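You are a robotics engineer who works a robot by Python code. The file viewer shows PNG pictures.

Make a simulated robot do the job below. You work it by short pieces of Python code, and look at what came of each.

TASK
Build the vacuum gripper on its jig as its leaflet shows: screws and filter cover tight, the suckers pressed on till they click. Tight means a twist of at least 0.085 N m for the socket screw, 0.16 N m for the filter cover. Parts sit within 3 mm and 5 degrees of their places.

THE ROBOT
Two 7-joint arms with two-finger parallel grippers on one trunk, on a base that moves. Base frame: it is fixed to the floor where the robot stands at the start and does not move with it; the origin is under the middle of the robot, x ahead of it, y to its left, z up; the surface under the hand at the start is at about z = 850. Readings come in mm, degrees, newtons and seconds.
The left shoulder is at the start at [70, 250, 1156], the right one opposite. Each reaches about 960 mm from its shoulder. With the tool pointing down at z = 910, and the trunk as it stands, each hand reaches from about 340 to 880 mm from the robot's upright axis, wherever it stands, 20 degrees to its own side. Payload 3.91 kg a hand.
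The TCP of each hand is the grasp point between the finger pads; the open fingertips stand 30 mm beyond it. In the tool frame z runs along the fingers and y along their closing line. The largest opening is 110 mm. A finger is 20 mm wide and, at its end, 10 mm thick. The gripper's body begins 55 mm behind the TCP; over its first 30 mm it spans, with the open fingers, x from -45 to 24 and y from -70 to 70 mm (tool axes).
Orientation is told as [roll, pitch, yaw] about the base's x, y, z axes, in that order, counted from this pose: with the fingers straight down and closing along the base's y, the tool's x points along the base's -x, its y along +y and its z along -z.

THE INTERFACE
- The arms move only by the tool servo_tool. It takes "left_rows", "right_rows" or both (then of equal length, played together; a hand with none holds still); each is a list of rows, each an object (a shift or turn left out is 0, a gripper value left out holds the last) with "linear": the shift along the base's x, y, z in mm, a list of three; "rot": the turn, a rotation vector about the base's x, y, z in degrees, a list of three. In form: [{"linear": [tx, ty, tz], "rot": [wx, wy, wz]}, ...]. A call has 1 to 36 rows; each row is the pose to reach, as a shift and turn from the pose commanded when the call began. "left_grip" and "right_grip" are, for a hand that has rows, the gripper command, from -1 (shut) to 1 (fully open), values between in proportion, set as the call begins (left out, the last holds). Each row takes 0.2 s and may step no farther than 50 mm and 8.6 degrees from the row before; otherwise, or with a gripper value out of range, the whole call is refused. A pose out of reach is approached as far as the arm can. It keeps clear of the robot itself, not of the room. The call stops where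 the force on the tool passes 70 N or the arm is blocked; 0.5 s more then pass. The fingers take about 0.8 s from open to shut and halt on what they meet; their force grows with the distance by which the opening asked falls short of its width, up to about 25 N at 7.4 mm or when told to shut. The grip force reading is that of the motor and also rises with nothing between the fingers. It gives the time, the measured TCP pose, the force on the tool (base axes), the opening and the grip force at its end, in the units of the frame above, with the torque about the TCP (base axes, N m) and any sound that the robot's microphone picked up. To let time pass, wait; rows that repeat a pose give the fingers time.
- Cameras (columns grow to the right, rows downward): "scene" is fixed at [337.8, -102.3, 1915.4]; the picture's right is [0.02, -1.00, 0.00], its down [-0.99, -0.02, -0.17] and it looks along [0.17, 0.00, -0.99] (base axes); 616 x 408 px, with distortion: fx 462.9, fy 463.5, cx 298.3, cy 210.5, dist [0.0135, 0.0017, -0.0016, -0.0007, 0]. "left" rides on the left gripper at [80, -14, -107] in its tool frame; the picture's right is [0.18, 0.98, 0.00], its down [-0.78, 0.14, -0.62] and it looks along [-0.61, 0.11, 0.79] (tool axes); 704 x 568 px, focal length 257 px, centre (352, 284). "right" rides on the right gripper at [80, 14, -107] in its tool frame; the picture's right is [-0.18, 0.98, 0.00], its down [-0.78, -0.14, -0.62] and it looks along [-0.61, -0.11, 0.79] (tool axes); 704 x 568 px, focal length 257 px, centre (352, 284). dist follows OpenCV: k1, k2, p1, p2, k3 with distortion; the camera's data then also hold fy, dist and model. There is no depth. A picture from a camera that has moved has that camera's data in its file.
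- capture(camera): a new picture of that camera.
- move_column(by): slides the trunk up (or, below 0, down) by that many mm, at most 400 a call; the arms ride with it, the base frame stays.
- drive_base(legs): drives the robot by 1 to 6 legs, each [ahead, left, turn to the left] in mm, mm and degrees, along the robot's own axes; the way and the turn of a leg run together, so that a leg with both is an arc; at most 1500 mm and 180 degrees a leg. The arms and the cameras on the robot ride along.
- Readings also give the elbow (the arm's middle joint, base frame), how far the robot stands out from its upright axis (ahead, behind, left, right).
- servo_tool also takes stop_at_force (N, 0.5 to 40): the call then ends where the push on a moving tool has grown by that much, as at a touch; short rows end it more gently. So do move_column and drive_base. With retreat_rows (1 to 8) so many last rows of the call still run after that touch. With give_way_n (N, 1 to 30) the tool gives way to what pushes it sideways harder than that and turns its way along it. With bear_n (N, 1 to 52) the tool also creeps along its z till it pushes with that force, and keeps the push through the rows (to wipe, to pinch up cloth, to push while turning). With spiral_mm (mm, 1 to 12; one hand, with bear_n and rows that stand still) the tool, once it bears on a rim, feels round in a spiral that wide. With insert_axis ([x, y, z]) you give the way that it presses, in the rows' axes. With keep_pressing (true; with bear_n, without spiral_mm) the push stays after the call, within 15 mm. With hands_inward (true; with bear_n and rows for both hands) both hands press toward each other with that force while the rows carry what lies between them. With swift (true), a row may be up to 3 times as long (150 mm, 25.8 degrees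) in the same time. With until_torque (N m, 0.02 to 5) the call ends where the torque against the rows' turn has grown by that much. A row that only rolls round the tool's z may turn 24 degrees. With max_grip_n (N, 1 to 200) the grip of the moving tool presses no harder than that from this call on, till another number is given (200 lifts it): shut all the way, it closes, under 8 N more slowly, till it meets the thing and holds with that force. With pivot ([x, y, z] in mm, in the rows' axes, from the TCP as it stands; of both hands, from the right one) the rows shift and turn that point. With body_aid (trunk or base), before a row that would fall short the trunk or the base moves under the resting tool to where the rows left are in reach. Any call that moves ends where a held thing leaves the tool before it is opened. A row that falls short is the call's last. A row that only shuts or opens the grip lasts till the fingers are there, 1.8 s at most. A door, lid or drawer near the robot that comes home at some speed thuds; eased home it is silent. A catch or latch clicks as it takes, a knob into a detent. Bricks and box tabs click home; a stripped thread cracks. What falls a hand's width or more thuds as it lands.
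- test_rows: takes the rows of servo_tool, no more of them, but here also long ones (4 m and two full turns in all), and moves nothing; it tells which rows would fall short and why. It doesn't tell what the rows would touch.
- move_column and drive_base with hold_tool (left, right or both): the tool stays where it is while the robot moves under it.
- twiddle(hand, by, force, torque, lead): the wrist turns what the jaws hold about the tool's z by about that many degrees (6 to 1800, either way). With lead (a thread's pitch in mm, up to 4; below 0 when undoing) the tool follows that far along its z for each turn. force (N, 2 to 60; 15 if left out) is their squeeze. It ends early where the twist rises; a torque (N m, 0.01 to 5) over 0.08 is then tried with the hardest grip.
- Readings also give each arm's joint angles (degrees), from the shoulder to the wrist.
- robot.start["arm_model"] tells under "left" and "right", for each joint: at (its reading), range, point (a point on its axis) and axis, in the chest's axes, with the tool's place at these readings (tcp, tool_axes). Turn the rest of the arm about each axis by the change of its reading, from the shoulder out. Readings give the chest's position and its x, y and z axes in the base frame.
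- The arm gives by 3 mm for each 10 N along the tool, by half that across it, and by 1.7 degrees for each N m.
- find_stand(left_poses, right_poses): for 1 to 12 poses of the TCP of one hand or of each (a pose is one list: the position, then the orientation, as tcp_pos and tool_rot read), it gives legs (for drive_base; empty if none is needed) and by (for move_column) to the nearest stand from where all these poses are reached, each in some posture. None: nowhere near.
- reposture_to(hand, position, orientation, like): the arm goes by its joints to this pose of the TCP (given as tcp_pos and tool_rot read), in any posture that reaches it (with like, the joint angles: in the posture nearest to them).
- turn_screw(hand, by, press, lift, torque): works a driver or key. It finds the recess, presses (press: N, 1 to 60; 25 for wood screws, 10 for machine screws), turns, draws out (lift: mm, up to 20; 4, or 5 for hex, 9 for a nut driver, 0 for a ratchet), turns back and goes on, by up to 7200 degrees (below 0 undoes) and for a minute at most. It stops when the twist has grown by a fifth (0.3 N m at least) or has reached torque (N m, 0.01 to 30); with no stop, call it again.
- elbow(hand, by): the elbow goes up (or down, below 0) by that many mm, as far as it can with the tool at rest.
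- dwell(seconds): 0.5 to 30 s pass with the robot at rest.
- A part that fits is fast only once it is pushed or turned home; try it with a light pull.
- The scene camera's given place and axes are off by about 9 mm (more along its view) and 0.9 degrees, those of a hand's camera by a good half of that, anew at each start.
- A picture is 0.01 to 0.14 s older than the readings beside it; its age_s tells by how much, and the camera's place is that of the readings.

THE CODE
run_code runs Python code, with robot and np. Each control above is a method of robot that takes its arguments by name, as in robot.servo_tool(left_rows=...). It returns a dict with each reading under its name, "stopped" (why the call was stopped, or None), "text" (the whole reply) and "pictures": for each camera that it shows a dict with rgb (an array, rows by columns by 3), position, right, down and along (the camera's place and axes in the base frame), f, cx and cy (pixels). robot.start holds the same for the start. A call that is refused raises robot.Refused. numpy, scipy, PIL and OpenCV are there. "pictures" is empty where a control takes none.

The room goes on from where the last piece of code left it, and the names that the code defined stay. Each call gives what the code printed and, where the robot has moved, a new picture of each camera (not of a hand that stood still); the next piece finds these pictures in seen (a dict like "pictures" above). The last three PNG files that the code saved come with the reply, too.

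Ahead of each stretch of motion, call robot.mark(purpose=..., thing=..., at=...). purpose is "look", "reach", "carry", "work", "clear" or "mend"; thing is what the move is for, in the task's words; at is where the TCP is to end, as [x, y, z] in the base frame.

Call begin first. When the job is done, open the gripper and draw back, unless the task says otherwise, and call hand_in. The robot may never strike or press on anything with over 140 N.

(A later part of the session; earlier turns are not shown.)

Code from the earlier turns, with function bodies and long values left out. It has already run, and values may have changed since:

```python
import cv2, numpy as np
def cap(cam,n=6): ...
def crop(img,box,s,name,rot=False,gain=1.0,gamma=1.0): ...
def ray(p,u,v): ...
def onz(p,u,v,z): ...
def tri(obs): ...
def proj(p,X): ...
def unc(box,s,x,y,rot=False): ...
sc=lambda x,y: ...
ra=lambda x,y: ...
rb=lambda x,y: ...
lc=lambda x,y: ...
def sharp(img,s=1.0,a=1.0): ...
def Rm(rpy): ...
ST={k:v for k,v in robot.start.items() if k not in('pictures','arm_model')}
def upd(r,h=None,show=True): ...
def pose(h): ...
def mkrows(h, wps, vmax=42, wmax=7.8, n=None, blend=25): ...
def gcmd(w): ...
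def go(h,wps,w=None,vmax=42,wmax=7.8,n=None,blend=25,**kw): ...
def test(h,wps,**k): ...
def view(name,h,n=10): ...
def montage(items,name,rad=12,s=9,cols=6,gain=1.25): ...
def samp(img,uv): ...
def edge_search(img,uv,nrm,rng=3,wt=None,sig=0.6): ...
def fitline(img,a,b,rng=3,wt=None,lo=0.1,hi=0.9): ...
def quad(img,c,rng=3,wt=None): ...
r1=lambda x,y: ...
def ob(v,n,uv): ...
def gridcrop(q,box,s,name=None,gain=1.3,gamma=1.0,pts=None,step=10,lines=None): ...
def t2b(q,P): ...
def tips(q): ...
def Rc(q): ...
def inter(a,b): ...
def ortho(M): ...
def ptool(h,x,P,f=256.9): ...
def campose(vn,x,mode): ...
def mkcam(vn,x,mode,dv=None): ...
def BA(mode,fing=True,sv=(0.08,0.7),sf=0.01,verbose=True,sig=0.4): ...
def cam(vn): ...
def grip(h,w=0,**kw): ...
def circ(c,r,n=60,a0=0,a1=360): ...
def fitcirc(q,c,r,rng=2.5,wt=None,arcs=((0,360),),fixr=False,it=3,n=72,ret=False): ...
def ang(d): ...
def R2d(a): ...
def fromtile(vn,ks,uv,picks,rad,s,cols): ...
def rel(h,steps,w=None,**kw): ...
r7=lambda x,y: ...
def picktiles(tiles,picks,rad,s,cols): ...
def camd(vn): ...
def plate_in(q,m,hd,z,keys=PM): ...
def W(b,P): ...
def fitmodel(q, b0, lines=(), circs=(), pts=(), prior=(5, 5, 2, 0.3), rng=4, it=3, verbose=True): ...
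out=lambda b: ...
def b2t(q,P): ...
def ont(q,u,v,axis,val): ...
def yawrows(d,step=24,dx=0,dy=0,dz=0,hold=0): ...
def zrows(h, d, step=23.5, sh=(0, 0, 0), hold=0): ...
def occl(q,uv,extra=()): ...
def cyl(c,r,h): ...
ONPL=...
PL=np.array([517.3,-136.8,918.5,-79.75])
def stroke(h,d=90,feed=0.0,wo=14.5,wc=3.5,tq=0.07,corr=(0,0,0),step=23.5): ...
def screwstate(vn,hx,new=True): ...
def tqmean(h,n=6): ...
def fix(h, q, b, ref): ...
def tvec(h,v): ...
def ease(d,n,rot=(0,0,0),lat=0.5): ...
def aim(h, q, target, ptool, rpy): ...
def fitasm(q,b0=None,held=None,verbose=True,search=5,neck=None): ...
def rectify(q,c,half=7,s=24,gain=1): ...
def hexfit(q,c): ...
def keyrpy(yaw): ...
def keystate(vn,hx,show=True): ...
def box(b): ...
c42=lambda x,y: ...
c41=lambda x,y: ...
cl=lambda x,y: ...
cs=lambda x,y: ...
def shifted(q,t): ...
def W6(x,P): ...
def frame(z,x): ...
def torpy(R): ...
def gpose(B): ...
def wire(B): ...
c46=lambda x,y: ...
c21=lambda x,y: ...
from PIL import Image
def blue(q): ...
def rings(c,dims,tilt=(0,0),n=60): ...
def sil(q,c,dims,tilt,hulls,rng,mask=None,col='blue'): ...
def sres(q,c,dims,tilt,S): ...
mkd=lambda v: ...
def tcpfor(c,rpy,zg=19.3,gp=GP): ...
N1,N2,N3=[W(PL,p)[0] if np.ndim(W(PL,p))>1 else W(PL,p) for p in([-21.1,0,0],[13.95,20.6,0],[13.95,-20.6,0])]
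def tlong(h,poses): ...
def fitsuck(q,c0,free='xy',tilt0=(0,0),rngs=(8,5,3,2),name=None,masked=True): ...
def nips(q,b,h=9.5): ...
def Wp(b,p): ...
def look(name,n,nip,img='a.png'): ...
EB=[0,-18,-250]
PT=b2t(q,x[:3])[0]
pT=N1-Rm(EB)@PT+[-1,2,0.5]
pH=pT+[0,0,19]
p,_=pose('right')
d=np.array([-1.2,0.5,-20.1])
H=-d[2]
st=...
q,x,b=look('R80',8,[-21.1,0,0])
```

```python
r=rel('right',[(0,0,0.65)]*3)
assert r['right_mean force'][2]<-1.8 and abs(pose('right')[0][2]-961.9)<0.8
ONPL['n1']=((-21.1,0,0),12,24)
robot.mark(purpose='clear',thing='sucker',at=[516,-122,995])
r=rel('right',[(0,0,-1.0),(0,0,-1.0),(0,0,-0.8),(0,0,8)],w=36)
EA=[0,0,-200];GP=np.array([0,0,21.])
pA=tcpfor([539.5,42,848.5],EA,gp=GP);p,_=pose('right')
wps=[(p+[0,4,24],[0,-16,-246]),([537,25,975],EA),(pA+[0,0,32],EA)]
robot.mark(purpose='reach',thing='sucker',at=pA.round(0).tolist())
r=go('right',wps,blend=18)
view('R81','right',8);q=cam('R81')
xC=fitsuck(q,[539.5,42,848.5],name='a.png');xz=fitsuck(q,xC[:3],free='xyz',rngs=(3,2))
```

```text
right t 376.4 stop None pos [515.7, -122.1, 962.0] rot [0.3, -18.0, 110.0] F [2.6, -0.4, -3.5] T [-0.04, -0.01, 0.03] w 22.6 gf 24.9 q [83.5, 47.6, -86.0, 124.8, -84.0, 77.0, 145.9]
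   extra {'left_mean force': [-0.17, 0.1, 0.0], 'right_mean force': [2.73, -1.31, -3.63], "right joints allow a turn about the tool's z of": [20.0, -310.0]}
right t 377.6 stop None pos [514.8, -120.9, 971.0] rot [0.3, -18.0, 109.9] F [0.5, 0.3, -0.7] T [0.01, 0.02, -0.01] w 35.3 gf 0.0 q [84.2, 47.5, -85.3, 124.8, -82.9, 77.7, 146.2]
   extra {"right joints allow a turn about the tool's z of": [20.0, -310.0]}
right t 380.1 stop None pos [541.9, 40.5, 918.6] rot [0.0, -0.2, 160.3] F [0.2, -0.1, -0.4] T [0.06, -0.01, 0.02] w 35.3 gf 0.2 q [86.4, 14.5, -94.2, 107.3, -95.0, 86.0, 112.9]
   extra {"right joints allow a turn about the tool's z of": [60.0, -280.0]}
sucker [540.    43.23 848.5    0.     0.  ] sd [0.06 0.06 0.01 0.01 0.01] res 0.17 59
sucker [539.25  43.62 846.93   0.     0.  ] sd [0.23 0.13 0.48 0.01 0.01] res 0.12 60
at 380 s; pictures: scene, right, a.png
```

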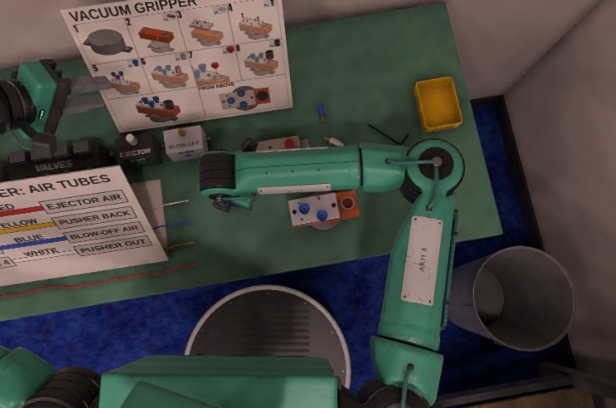

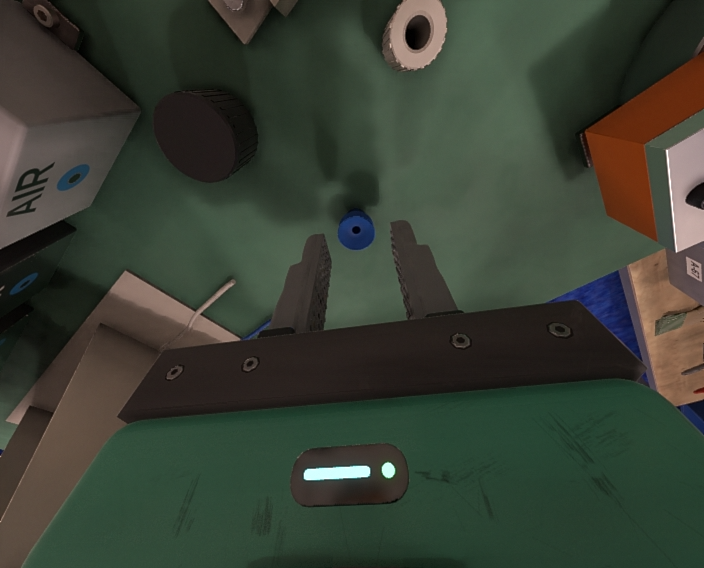

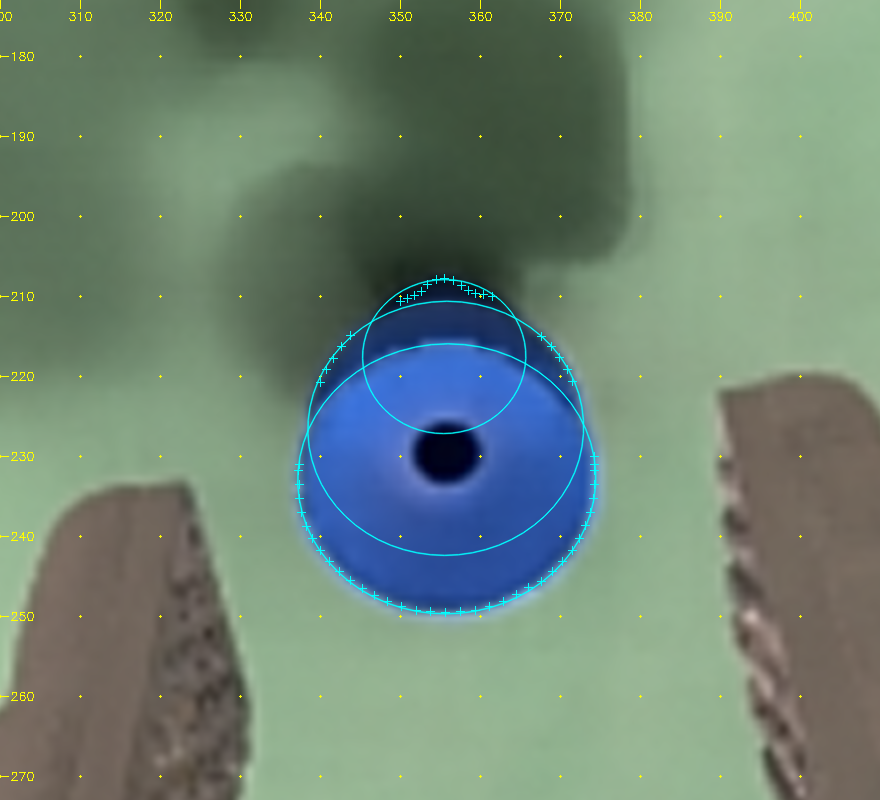

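```python
c=np.array([539.7,43.4,847.9])
d,rv=aim('right',q,c+[0,0,19.3],GP,q['rpy']);print(d,rv)
r=rel('right',ease(d,6),stop_at_force=6)
view('R82','right',6);q=cam('R82');x=fitsuck(q,c,free='xyz',name='c.png');g=b2t(q,x[:3]+[0,0,19.3])[0];print(g,b2t(q,x[:3]))
PT=b2t(q,x[:3])[0];PT[1]=0
assert not r['stopped'] and abs(g[0])<2.5 and abs(g[1])<2
r=grip('right',0);assert 20<ST['right_grip_width']<25
pT=N2-Rm(EA)@PT+[-1,1,0.5];pH=pT+[0,0,19]
robot.mark(purpose='carry',thing='sucker',at=pT.round(0).tolist())
p,_=pose('right')
r=go('right',[(p+[2,-4,45],EA),([560,-40,995],EA),(pH+[12,12,16],EA),(pH,EA)],blend=30)
q,x,b=look('R83',8,[13.95,20.6,0])
gridcrop(q,(270,160,440,310),6,'b.png',gain=1.5,lines=nips(q,b));
```

```text
[ -2.13   2.88 -30.4 ] [0. 0. 0.]
right t 381.8 stop None pos [536.9, 45.4, 890.2] rot [0.0, -0.2, 160.2] F [0.7, 0.3, -0.7] T [0.01, 0.01, -0.02] w 35.3 gf 0.0 q [84.0, 13.6, -96.2, 106.5, -97.9, 84.2, 113.4]
   extra {"right joints allow a turn about the tool's z of": [60.0, -280.0]}
sucker [538.58  43.26 848.9    0.     0.  ] sd [0.16 0.09 0.3  0.01 0.01] res 0.13 70
[ 2.38  1.45 21.99] [[ 2.45  1.45 41.29]]
right t 382.3 stop None pos [536.8, 45.3, 888.6] rot [0.1, -0.2, 160.2] F [0.6, -0.6, 0.3] T [-0.03, 0.01, 0.0] w 22.5 gf 25.2 q [83.9, 13.6, -96.3, 106.4, -97.9, 84.2, 113.4]
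   extra {'left_mean force': [-0.05, -0.14, -0.12], 'right_mean force': [-0.25, -0.07, -0.07], "right joints allow a turn about the tool's z of": [60.0, -280.0]}
right t 384.5 stop None pos [537.6, -145.8, 981.2] rot [-0.2, -0.2, 159.8] F [-0.4, -0.2, -0.1] T [0.0, 0.0, -0.01] w 22.5 gf 25.6 q [91.1, 43.2, -89.7, 123.2, -88.8, 90.2, 100.4]
   extra {"right joints allow a turn about the tool's z of": [70.0, -270.0]}
sucker [ 538.7  -145.73  939.12    0.34   -1.49] sd [0.26 0.2  0.67 0.64 0.8 ] res 0.14 39
in tool [[ 1.15 -0.3  42.08]]
asm [ 514.94 -134.58  918.82  -79.42] sd [0.07 0.05 0.19 0.06] {'b-': (0.27, 22), 'bf': (-0.07, 25), 'm+': (-0.14, 50), 't+': (0.55, 29), 't-': (-0.43, 9), 'te': (-0.1, 3), 'tf': (0.05, 27)}
bottom rel. nipple foot [ 0.94 -1.21 20.3 ]
at 385 s; pictures: scene, right, c.png, a.png, b.png
```

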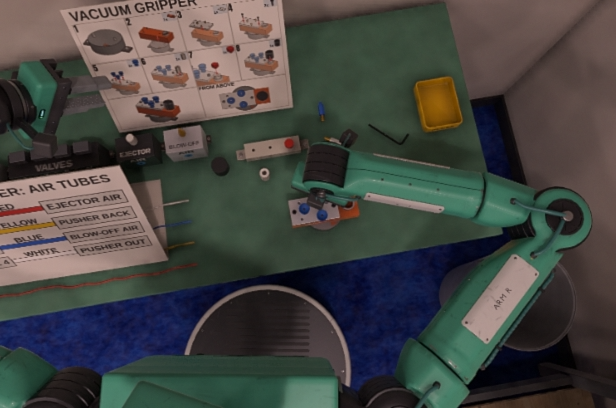

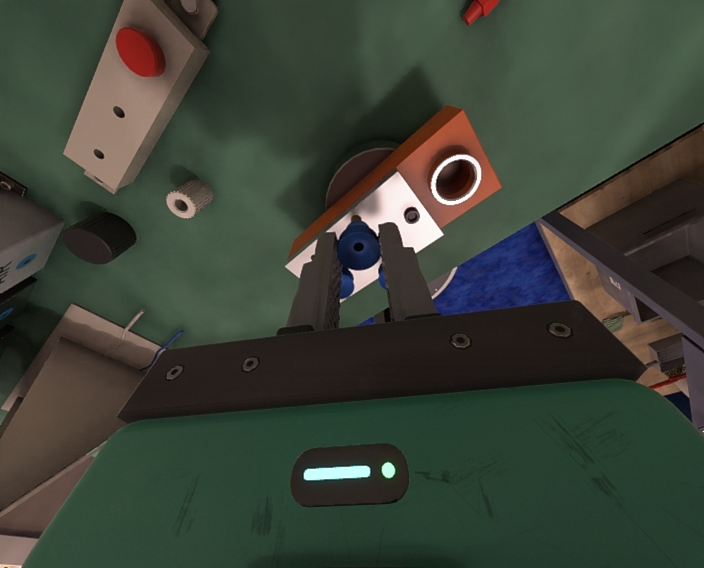

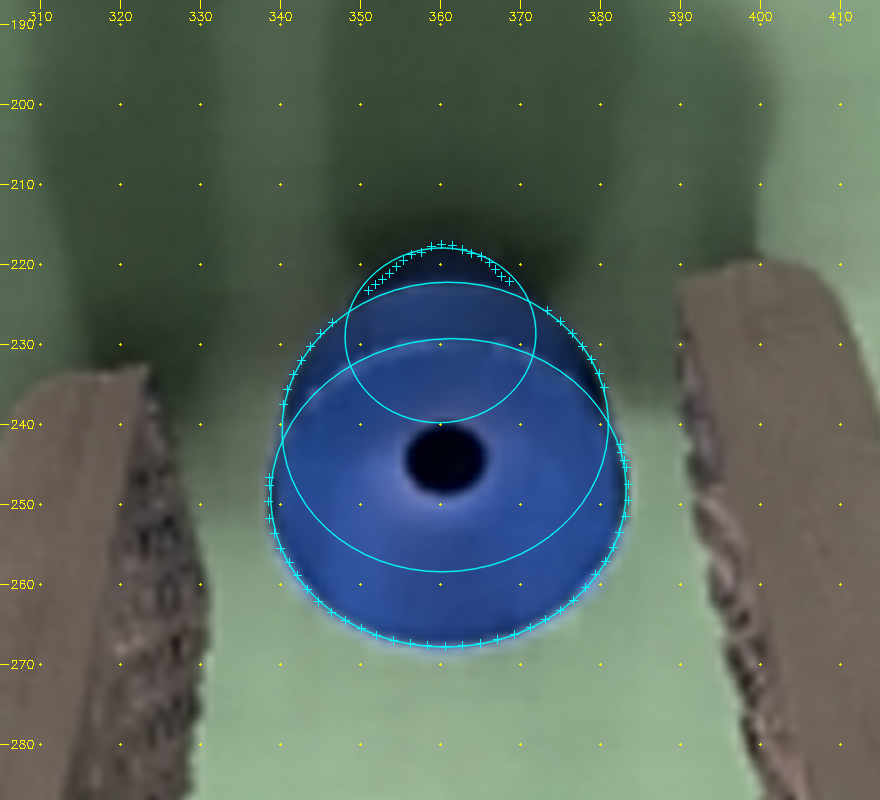

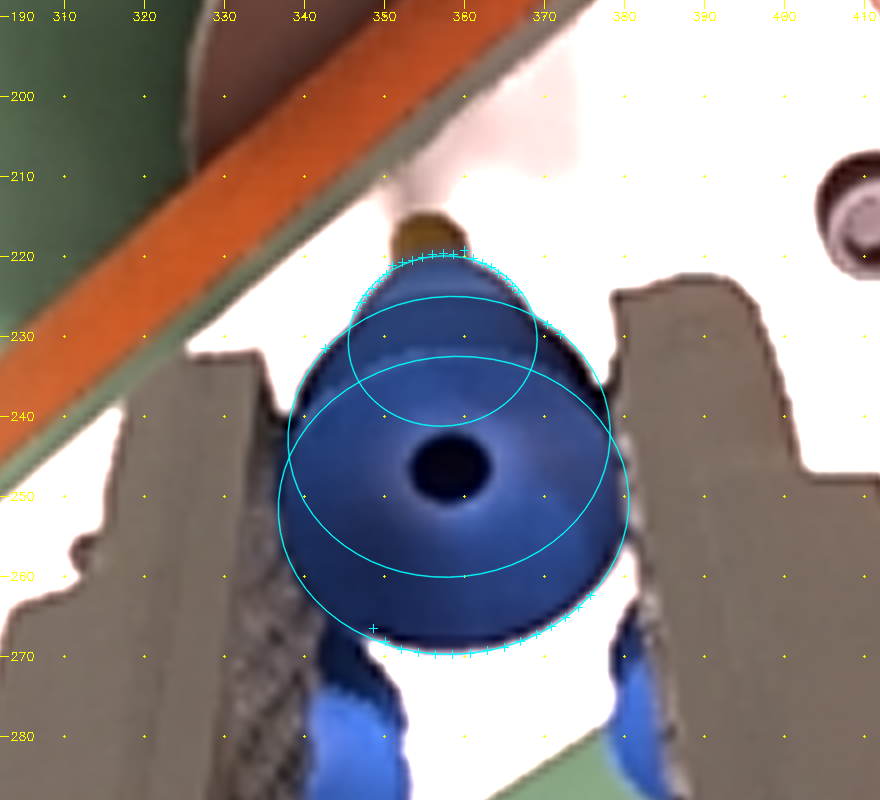

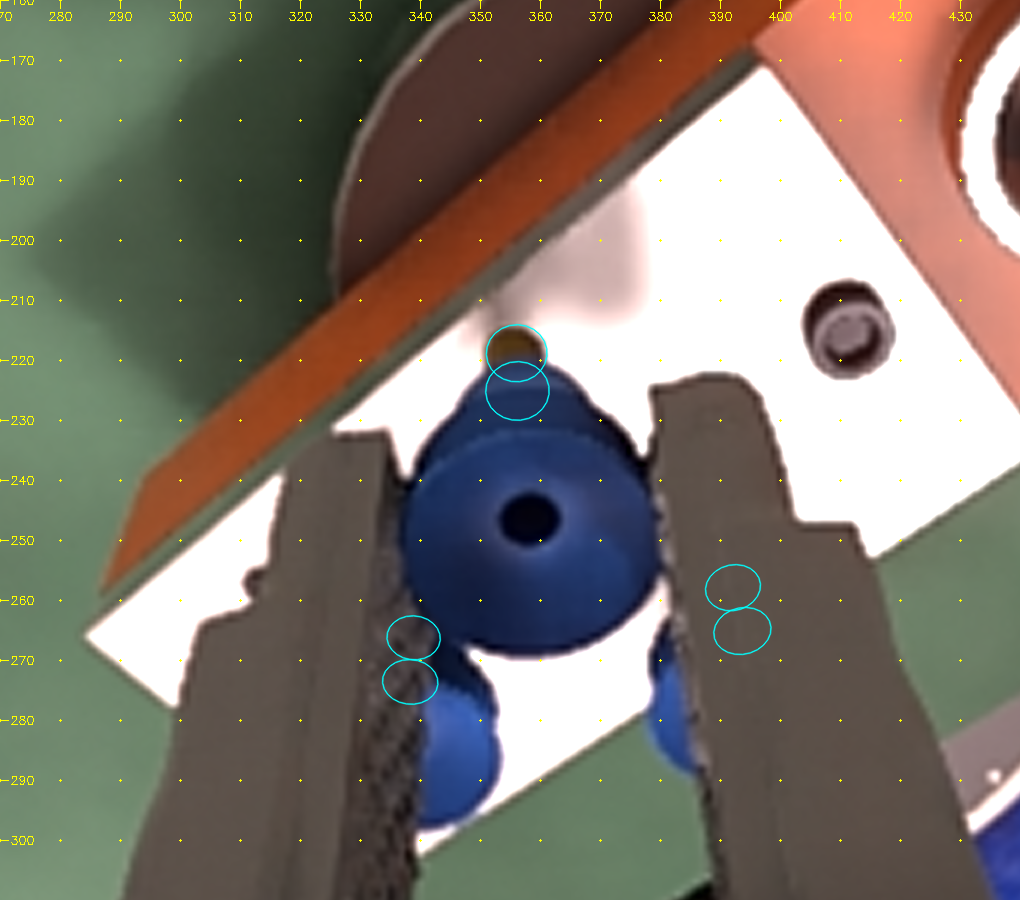

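```python
d=np.array([-1.0,1.45,-20.4]);H=-d[2]
robot.mark(purpose='work',thing='sucker',at=(q['tcp']+d).round(0).tolist())
st=[(d[0]*.7,d[1]*.7,-3),(d[0],d[1],-6.5)]+[(d[0],d[1],-z) for z in np.arange(9,H-1,1.3)]+[(d[0],d[1],-H-k) for k in(0,1,2,3,4,4.8)]
r=rel('right',st,stop_at_force=15)
q,x,b=look('R84',8,[13.95,20.6,0])
```

```text
right t 388.0 stop None pos [536.6, -145.3, 959.4] rot [0.0, 0.1, 159.7] F [-0.2, -2.3, 12.1] T [-0.18, 0.08, -0.02] w 22.5 gf 24.7 q [89.0, 42.7, -91.0, 123.2, -91.6, 89.0, 100.9]
   extra {"right joints allow a turn about the tool's z of": [70.0, -270.0], 'heard': 'snap'}
sucker [ 538.73 -146.85  919.9    -2.01    0.36] sd [0.38 0.21 1.03 1.16 1.06] res 0.13 36
in tool [[ 2.46  0.71 39.5 ]]
asm [ 515.34 -136.27  918.16  -79.26] sd [0.07 0.04 0.14 0.05] {'b-': (0.29, 22), 'bf': (-0.02, 34), 'm+': (-0.01, 26), 't+': (0.17, 23), 't-': (-0.41, 21), 'te': (-0.02, 3), 'tf': (0.01, 33)}
bottom rel. nipple foot [ 0.55 -0.71  1.74]
at 388 s; pictures: scene, right, a.png
```

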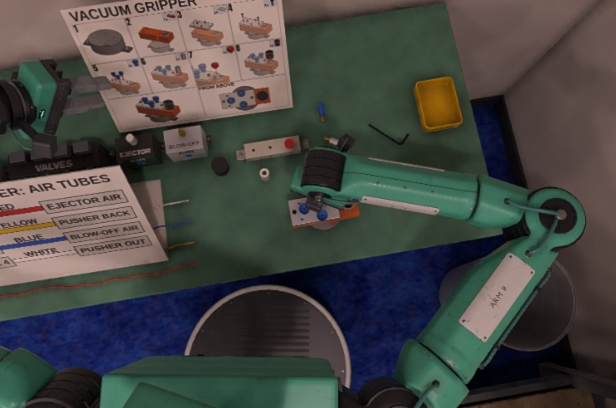

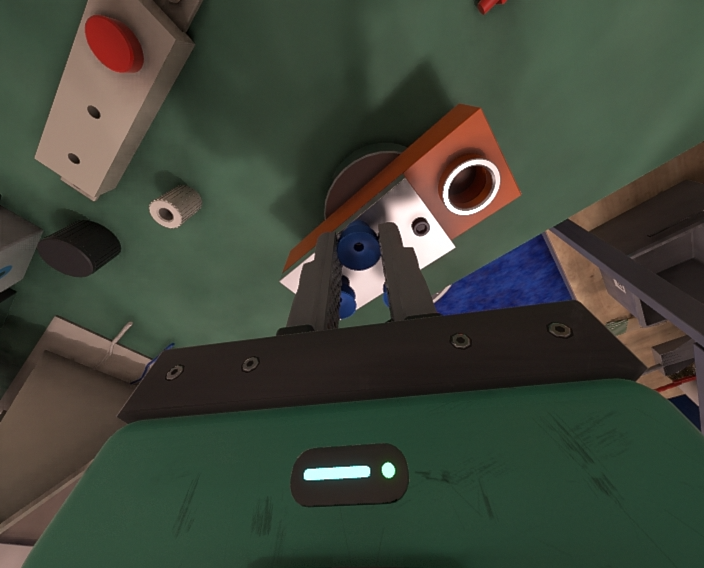

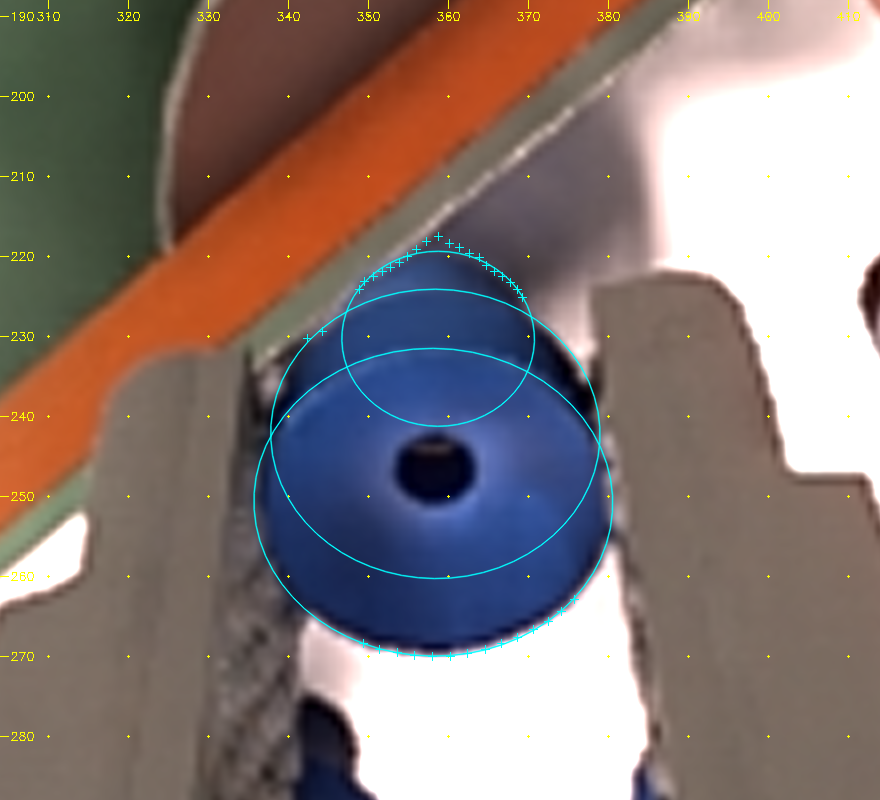

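```python
r=rel('right',[(0,-0.3,z) for z in(2,3.6,4.6,5.1,5.1,5.1)])
ONPL['n2']=((13.95,20.6,0),12,24)
q=cam('R73');b=np.array([516.2,-132.89,918.97,-80.06])
L=[proj(q,W(b,circ([76,0,z],r_,40))) for z,r_ in((0,15),(0,11.3),(-10,11.3),(-20,11.3),(-8,15))]
gridcrop(q,(240,50,345,160),8,'a.png',gain=2.2,lines=L)
gridcrop(q,(240,50,345,160),8,'b.png',gain=2.2)
q=cam('R81');gridcrop(q,(130,0,470,200),3,'c.png',gain=2.2,step=20);
```

```text
right t 389.3 stop None pos [536.7, -145.3, 959.4] rot [0.0, -0.1, 159.7] F [-1.2, 0.4, -4.6] T [-0.13, 0.01, 0.03] w 22.5 gf 25.0 q [89.0, 42.7, -90.9, 123.3, -91.5, 89.0, 101.0]
   extra {'left_mean force': [0.12, 0.3, -0.02], 'right_mean force': [-0.32, -0.06, -3.48], "right joints allow a turn about the tool's z of": [70.0, -270.0]}
at 389 s; pictures: scene, a.png, b.png, c.png
```

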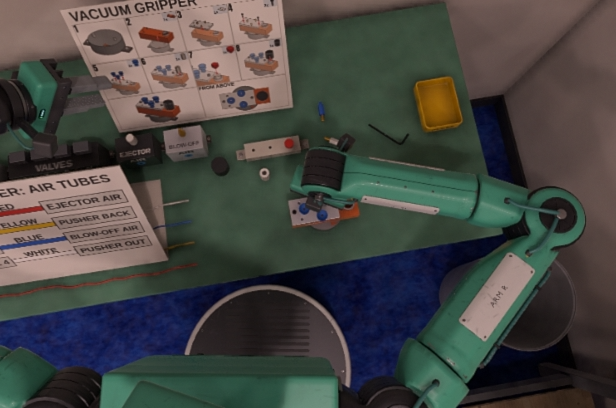

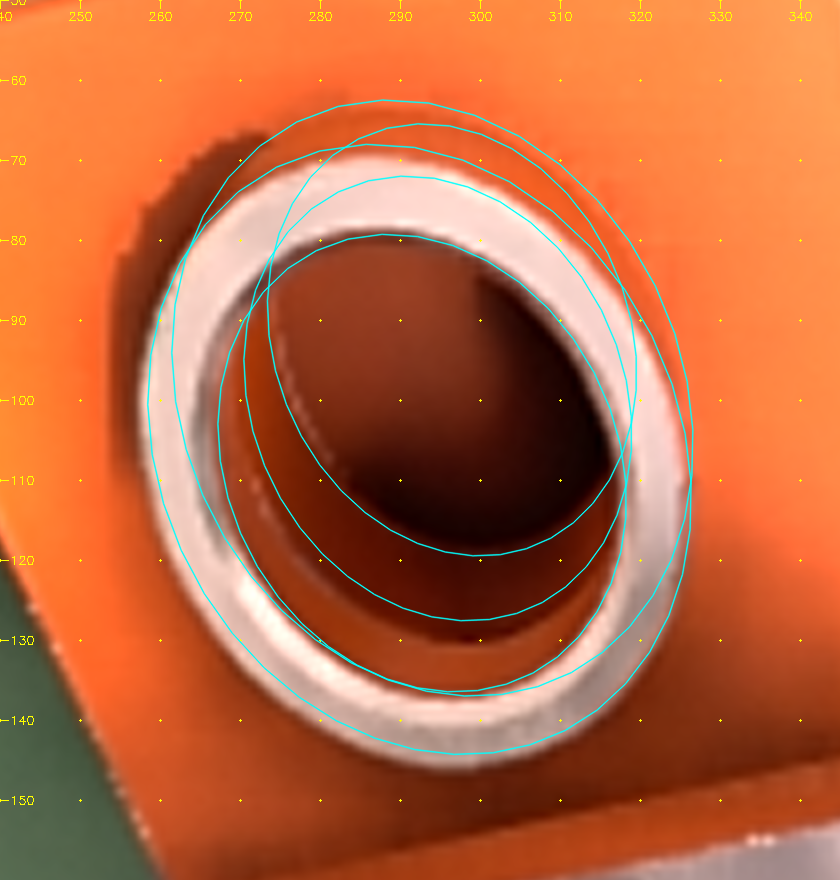

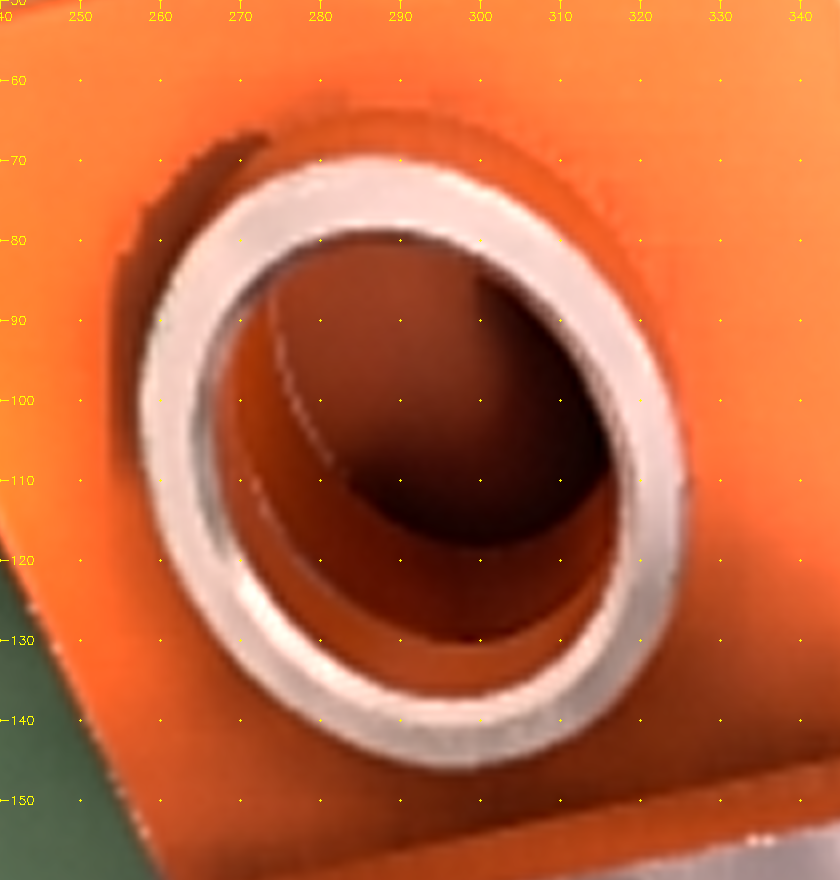

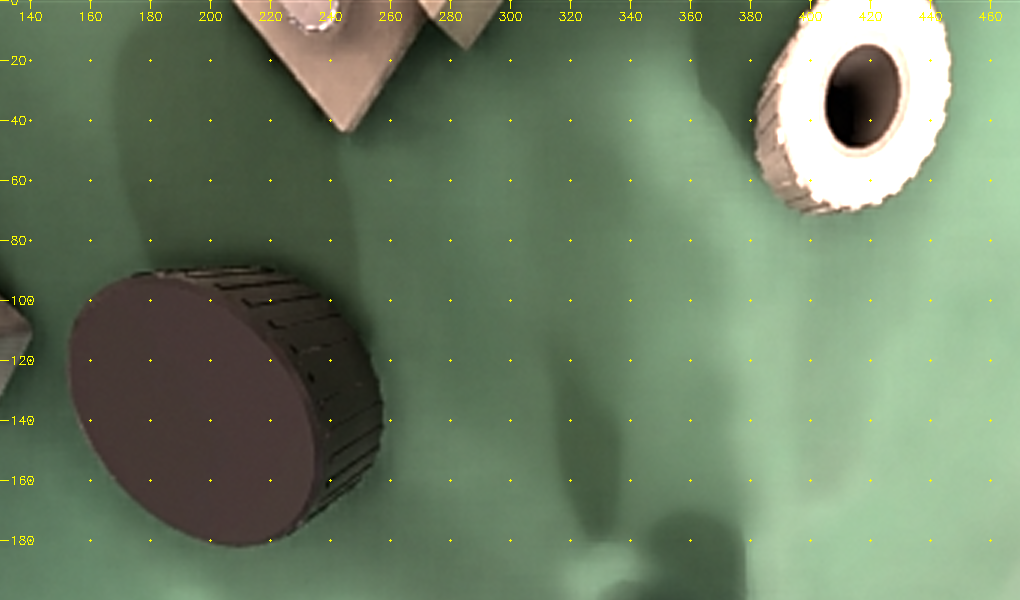

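```python
BB={'R73':[516.2,-132.89,918.97,-80.06],'R74':[516.39,-134.07,920.48,-79.89],'R83':[514.94,-134.58,918.82,-79.42],'R84':[515.34,-136.27,918.16,-79.26]}
for n,b in BB.items():
    q=cam(n);b=np.array(b)
    for z in(0,1):
        c,r_,e=fitcirc(q,Wp(b,[76,0,z]),15,rng=3,wt=np.array([0,-.7,-.7]));print(n,z,np.round((c[:2]-b[:2])@R2d(b[3]),2),r_,e)
q=cam('R73');b=np.array(BB['R73'])
for z in(-18,-20,-21,-22,-23,-24):
    print(z,[round(float(np.linalg.norm((onz(q,u,v,b[2]+z)-Wp(b,[75.6,0,z]))[:2])),2) for u,v in((299,118),(289,115),(278,103),(274.5,90),(310,115))])
for z in(-1,-7,-8):
    print(z,[round(float(np.linalg.norm((onz(q,u,v,b[2]+z)-Wp(b,[75.6,0,z]))[:2])),2) for u,v in((298,130.3),(280,122),(296,137.2))])
F0=np.array([606.7,-22.9,881.4]);CV=np.array([624.2,81.1,880])
ims=[]
for n in('R84','R80','R55'):
    q=cam(n);u,v=proj(q,F0-[0,0,16])[0].astype(int)
    c,r_,e=fitcirc(q,F0,10.8,rng=5,wt=np.array([-1,0,0]));print(n,c,r_,e)
    ims.append(gridcrop(q,(u-35,v-35,u+35,v+35),6,None,gain=1.6,lines=[proj(q,circ([*c[:2],z],r_,40)) for z in(848.5,F0[2])]))
Image.fromarray(np.hstack(ims)).save('a.png')
ims=[]
for n in('R84','R80','R55'):
    q=cam(n);u,v=proj(q,CV-[0,0,16])[0].astype(int)
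    ims.append(gridcrop(q,(u-50,v-45,u+50,v+45),4,None,gain=2.2,lines=[proj(q,circ([*CV[:2],z],19,40)) for z in(848.5,CV[2])]))
Image.fromarray(np.hstack(ims)).save('b.png')
```

```text
R73 0 [75.48  0.56] 15.09 0.05
R73 1 [75.79  0.34] 14.97 0.05
R74 0 [75.17  0.92] 14.87 0.04
R74 1 [75.49  0.67] 14.75 0.04
R83 0 [75.67 -0.53] 14.87 0.07
R83 1 [75.58 -0.05] 14.78 0.07
R84 0 [75.78 -0.79] 14.87 0.06
R84 1 [75.65 -0.25] 14.77 0.06
-18 [9.48, 9.62, 10.14, 10.67, 9.86]
-20 [10.23, 10.4, 10.7, 10.92, 10.36]
-21 [10.61, 10.8, 10.99, 11.06, 10.62]
-22 [10.98, 11.19, 11.28, 11.21, 10.89]
-23 [11.36, 11.58, 11.58, 11.37, 11.16]
-24 [11.74, 11.97, 11.88, 11.54, 11.44]
-1 [8.57, 8.68, 11.72]
-7 [10.99, 11.02, 14.38]
-8 [11.4, 11.42, 14.83]
R84 [605.05 -23.22 881.4 ] 10.71 0.08
R80 [606.89 -20.63 881.4 ] 10.83 0.13
R55 [604.1  -18.46 881.4 ] 10.82 0.13
at 389 s; pictures: a.png, b.png
```

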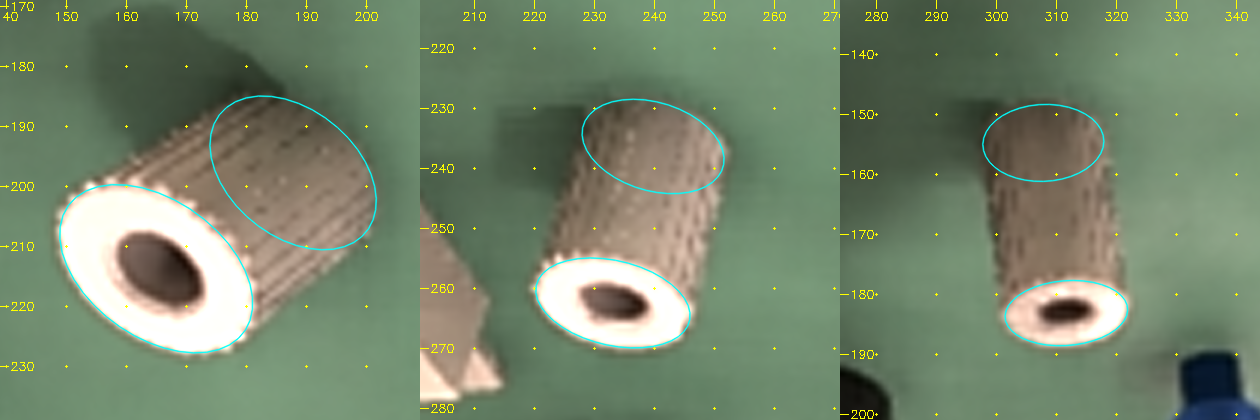

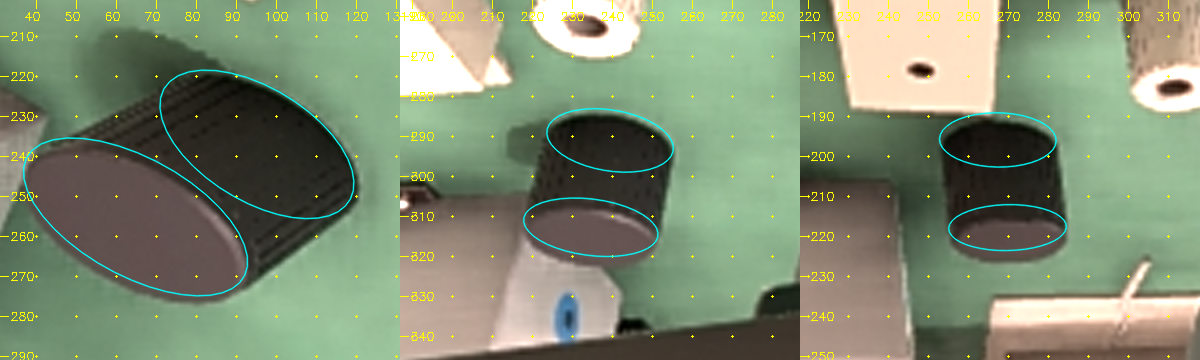

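```python
robot.mark(purpose='clear',thing='sucker',at=[537,-145,990])
r=rel('right',[(0,0,-1.0),(0,0,-1.0),(0,0,-0.8),(0,0,8)],w=35)
EF=[0,0,-228];pF=np.array([605.8,-22.3,881.4+24.5]);p,_=pose('right')
robot.mark(purpose='reach',thing='filter',at=pF.round(0).tolist())
r=go('right',[(p+[3,2,24],[0,0,-202]),([598,-38,968],EF),(pF+[0,0,22],EF)],blend=18)
view('R85','right',8);q=cam('R85')
c,r_,e=fitcirc(q,F0,10.8,rng=7,wt=np.array([-1,0,0]));print(c,r_,e)
c2,r2,e=fitcirc(q,c,4.7,rng=2,wt=np.array([1,0,0]));print(c2,r2,e)
u,v=proj(q,c-[0,0,16])[0].astype(int)
gridcrop(q,(u-50,v-45,u+50,v+45),8,'a.png',gain=1.5,lines=[proj(q,circ([*c[:2],z],r_,40)) for z in(848.5,F0[2])]);
```

```text
right t 390.7 stop None pos [536.0, -145.8, 968.7] rot [-0.2, 0.2, 159.5] F [0.2, 1.4, -0.5] T [0.0, 0.01, -0.03] w 35.5 gf 0.0 q [89.7, 43.0, -90.2, 123.8, -90.8, 89.6, 101.2]
   extra {"right joints allow a turn about the tool's z of": [70.0, -270.0]}
right t 392.5 stop None pos [605.1, -21.5, 926.4] rot [0.0, 0.0, 132.1] F [0.9, 0.2, 0.4] T [0.02, -0.03, 0.01] w 35.5 gf 0.0 q [86.7, 22.5, -93.1, 103.0, -94.1, 86.3, 128.5]
   extra {"right joints allow a turn about the tool's z of": [40.0, -300.0]}
[605.12 -20.6  881.4 ] 10.81 0.12
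[605.04 -20.83 881.4 ] 4.92 0.11
at 392 s; pictures: scene, right, a.png
```

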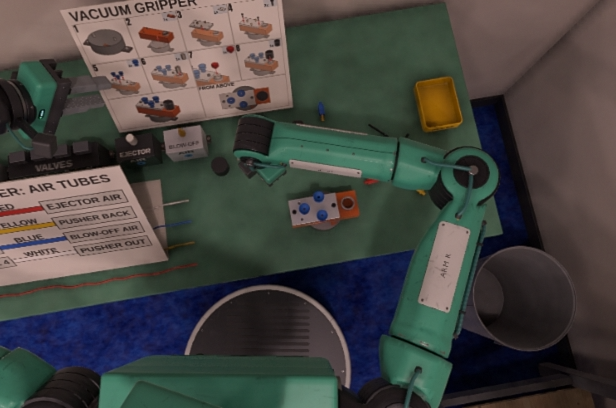

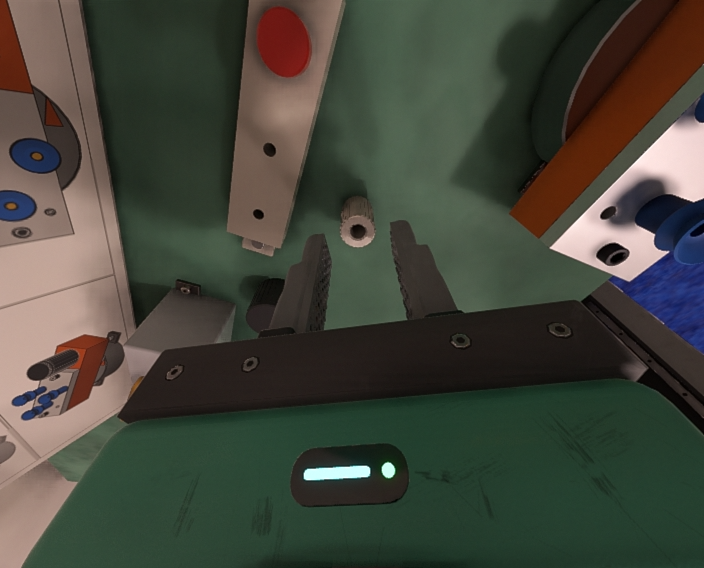

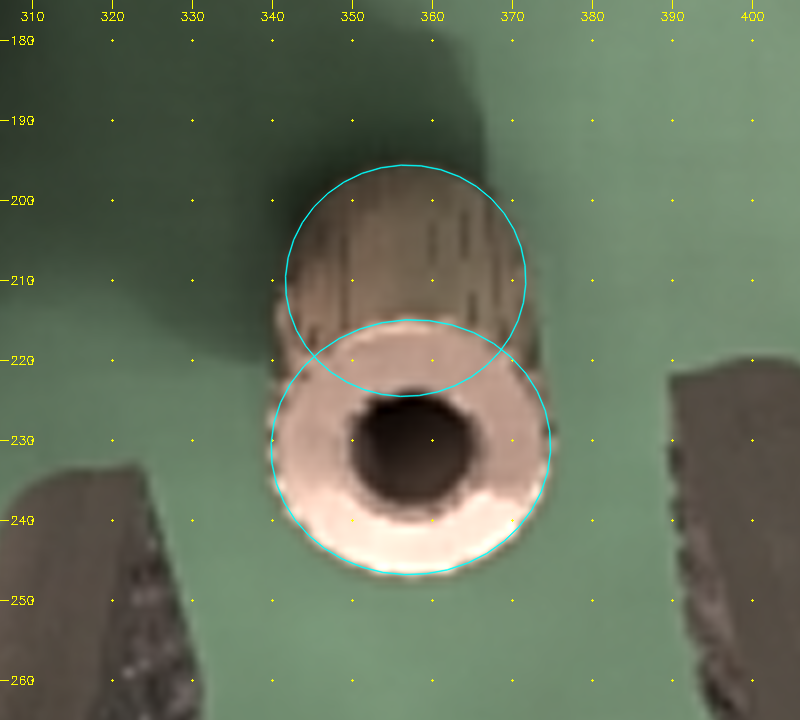

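```python
d=np.array([0.0,0.9,-21.2])
r=rel('right',ease(d,5),stop_at_force=6)
view('R86','right',6);q=cam('R86')
c,r_,e=fitcirc(q,c,10.8,rng=5,wt=np.array([-1,0,0]));g=b2t(q,c)[0];print(c,r_,e,g)
assert not r['stopped'] and abs(g[0])<2.5 and abs(g[1])<2
r=grip('right',0);assert 17<ST['right_grip_width']<24
PORT=Wp(PL,[75.6,0,1]);pT=PORT+[-1,1,-23.7+33+24.5];pH=PORT+[-1,1,33+24.5+13]
robot.mark(purpose='carry',thing='filter',at=pT.round(0).tolist())
p,_=pose('right')
r=go('right',[(p+[0,-4,50],EF),([596,-110,1005],EF),(pH+[25,12,12],EF),(pH,EF)],blend=30)
view('R87','right',8);q=cam('R87')
b=fitasm(q,held=(12,22,59))
c,r_,e=fitcirc(q,t2b(q,[[g[0],0,g[2]]])[0],10.8,rng=3,wt=np.array([-1,0,0]),arcs=((-48-50,-48+50),(132-50,132+50)));print(c,r_,e,b2t(q,c))
c2,r2,e=fitcirc(q,c,4.9,rng=2,wt=np.array([1,0,0]));print(c2,r2,e,b2t(q,c2))
gridcrop(q,(305,170,410,275),8,'a.png',gain=1.4,lines=[proj(q,circ([*c2[:2],z],10.8,40)) for z in(c[2]-33,c[2])]+[proj(q,W(b,circ([75.6,0,1],rr,40))) for rr in(14.8,)]);print(Wp(b,[75.6,0,1]))
```

```text
right t 393.8 stop None pos [604.9, -20.8, 906.4] rot [0.0, 0.0, 132.3] F [-0.6, 0.1, -0.5] T [-0.01, 0.01, 0.01] w 35.5 gf 0.1 q [85.1, 22.0, -94.2, 102.3, -96.0, 85.0, 128.5]
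   extra {"right joints allow a turn about the tool's z of": [40.0, -300.0]}
[604.65 -22.15 881.4 ] 10.74 0.18 [ 0.84  1.09 25.  ]
right t 394.4 stop None pos [604.8, -20.9, 906.7] rot [0.1, 0.0, 132.3] F [0.1, -0.3, 1.1] T [-0.02, 0.03, -0.02] w 19.9 gf 25.2 q [85.1, 22.0, -94.2, 102.3, -95.9, 85.1, 128.4]
   extra {'left_mean force': [-0.12, -0.62, 0.05], 'right_mean force': [0.14, -0.17, 0.13], "right joints allow a turn about the tool's z of": [40.0, -300.0]}
right t 396.6 stop None pos [529.6, -207.9, 989.1] rot [0.0, 0.0, 132.3] F [0.3, 0.3, 0.7] T [0.0, 0.04, 0.03] w 19.9 gf 25.2 q [91.3, 53.1, -88.7, 126.6, -88.1, 91.4, 121.2]
   extra {"right joints allow a turn about the tool's z of": [50.0, -290.0]}
asm [ 515.96 -134.62  918.51  -79.31] sd [0.21 0.49 0.65 0.23] {'b-': (0.06, 9), 't+': (0.02, 10), 't-': (-0.2, 3), 'tf': (0.01, 2)}
[ 528.16 -209.07  964.1 ] 10.91 0.26 [[-0.1   1.85 25.  ]]
[ 530.34 -208.78  964.1 ] 4.81 0.04 [[ 1.15  0.04 25.  ]]
[ 529.99 -208.91  919.51]
at 397 s; pictures: scene, right, a.png
```

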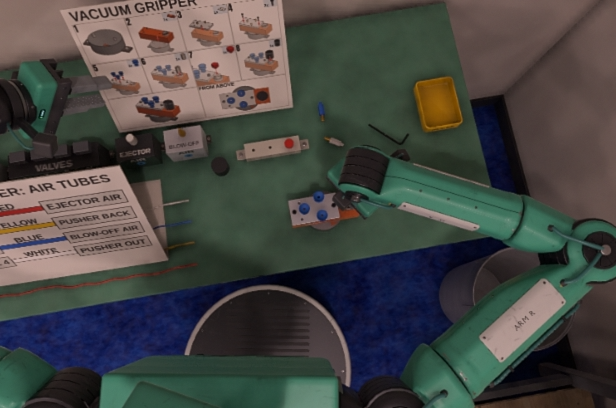

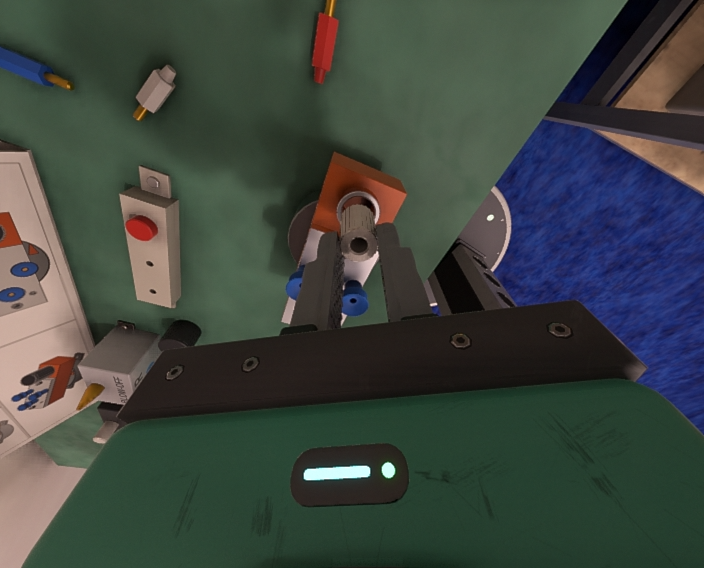

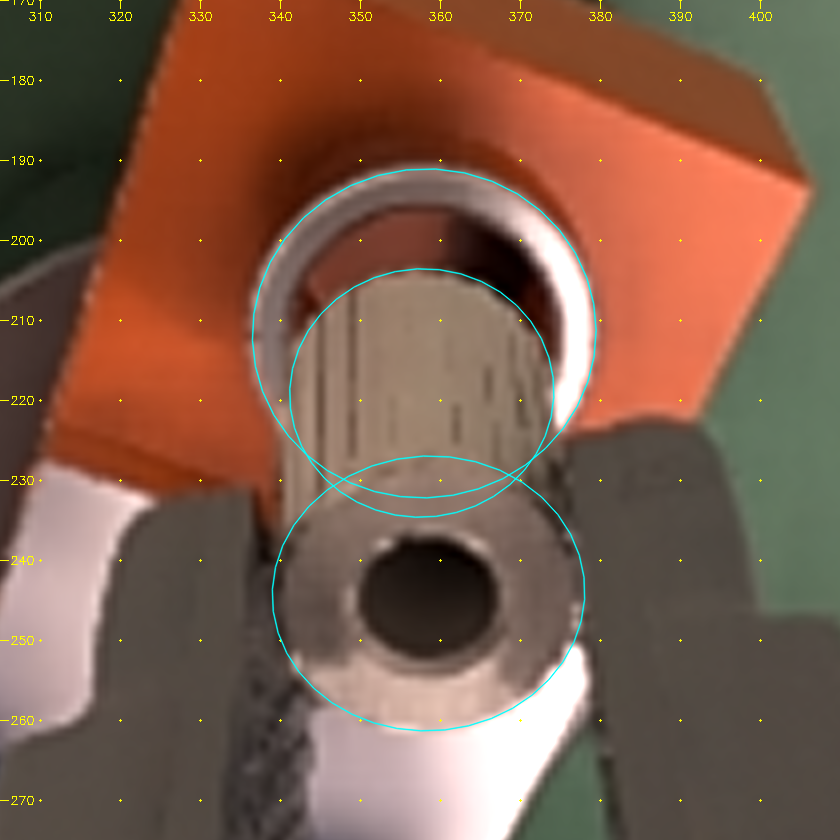

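```python
st=[(-0.2,-0.3,-z) for z in(3,6.5,9,11,12.5,14,16,19,23,27,30,32,33.5,34.7,35.7,36.5)]
r=rel('right',st,stop_at_force=4)
view('R88','right',8);q=cam('R88')
b=fitasm(q,held=(12,22,40))
c2,r2,e=fitcirc(q,t2b(q,[[1.15,0,25]])[0],4.9,rng=2,wt=np.array([1,0,0]));print(c2,r2,e,b2t(q,c2),'top rel port',c2-Wp(b,[75.6,0,1]))
gridcrop(q,(305,170,410,275),8,'a.png',gain=1.4,lines=[proj(q,circ(c2,10.8,40))]+[proj(q,W(b,circ([75.6,0,1],rr,40))) for rr in(14.8,)]);
```

```text
right t 398.6 stop stopped in row 7 (right hand): the force on the tool changed by as much as was asked; the commanded pose now lies on the row's line, as far along as the tool got pos [531.1, -210.3, 977.1] rot [0.0, 0.0, 132.3] F [-1.0, 0.0, -0.2] T [0.0, -0.02, 0.03] w 19.9 gf 24.9 q [90.1, 53.3, -89.2, 126.4, -89.6, 90.6, 120.8]
   extra {"right joints allow a turn about the tool's z of": [50.0, -290.0], 'stopped in row 7 (right hand)': "the force on the tool changed by as much as was asked; the commanded pose now lies on the row's line, as far along as the tool got"}
asm [ 516.57 -136.21  920.22  -79.21] sd [0.29 0.52 0.61 0.18] {'b-': (0.11, 9), 't+': (-0.12, 3), 't-': (-0.17, 8), 'tf': (0.01, 1)}
[ 531.79 -211.22  952.1 ] 4.82 0.05 [[ 1.14  0.11 25.  ]] top rel port [ 1.06 -0.75 30.88]
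at 399 s; pictures: scene, right, a.png
```

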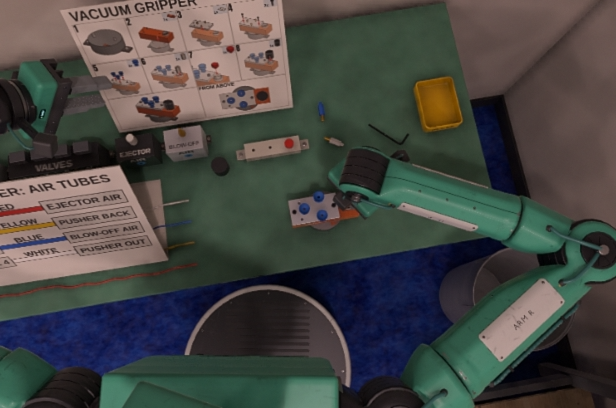

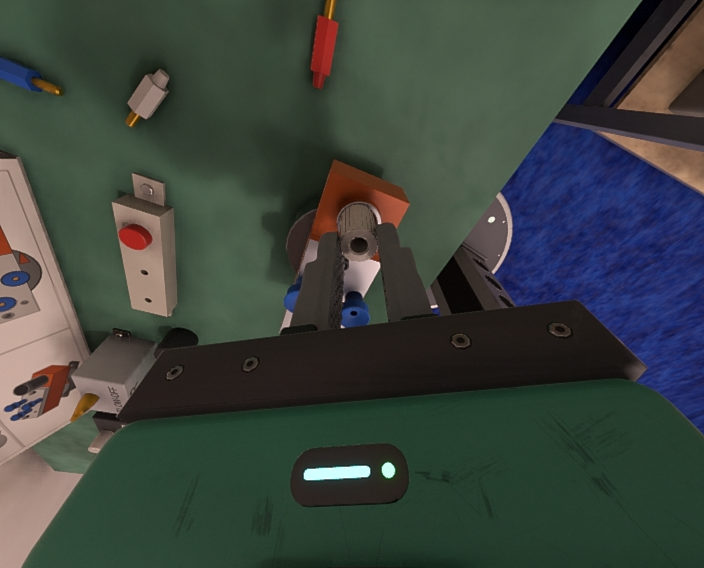

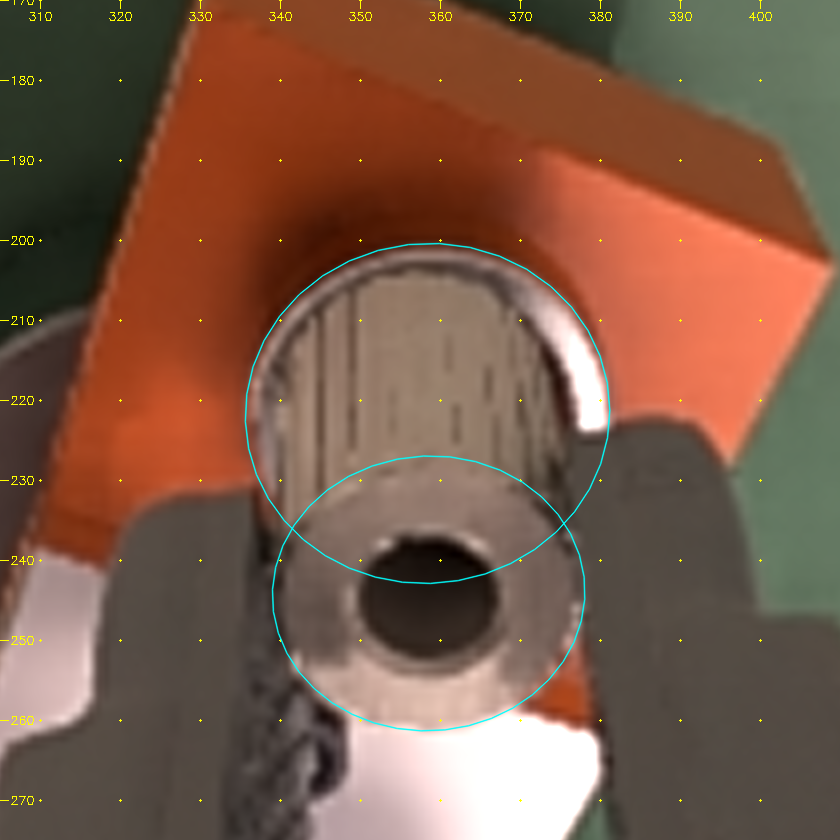

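```python
r=rel('right',[(-0.9,0.8,0.4),(-1.5,1.35,0.3),(-1.5,1.35,-0.3)]+[(-1.5,1.35,-z) for z in(1.2,2.4,4,7,11,15,18,20,21.5,22.7,23.7,24.6)],stop_at_force=4)
view('R89','right',8);q=cam('R89')
gridcrop(q,(305,170,410,275),8,'a.png',gain=1.4);
```

```text
right t 402.0 stop None pos [528.8, -210.3, 954.4] rot [0.0, 0.0, 132.3] F [0.9, -0.3, 3.1] T [-0.04, 0.02, 0.01] w 19.9 gf 25.0 q [87.5, 53.2, -90.5, 126.6, -92.8, 88.8, 121.1]
   extra {"right joints allow a turn about the tool's z of": [50.0, -290.0]}
at 402 s; pictures: scene, right, a.png
```

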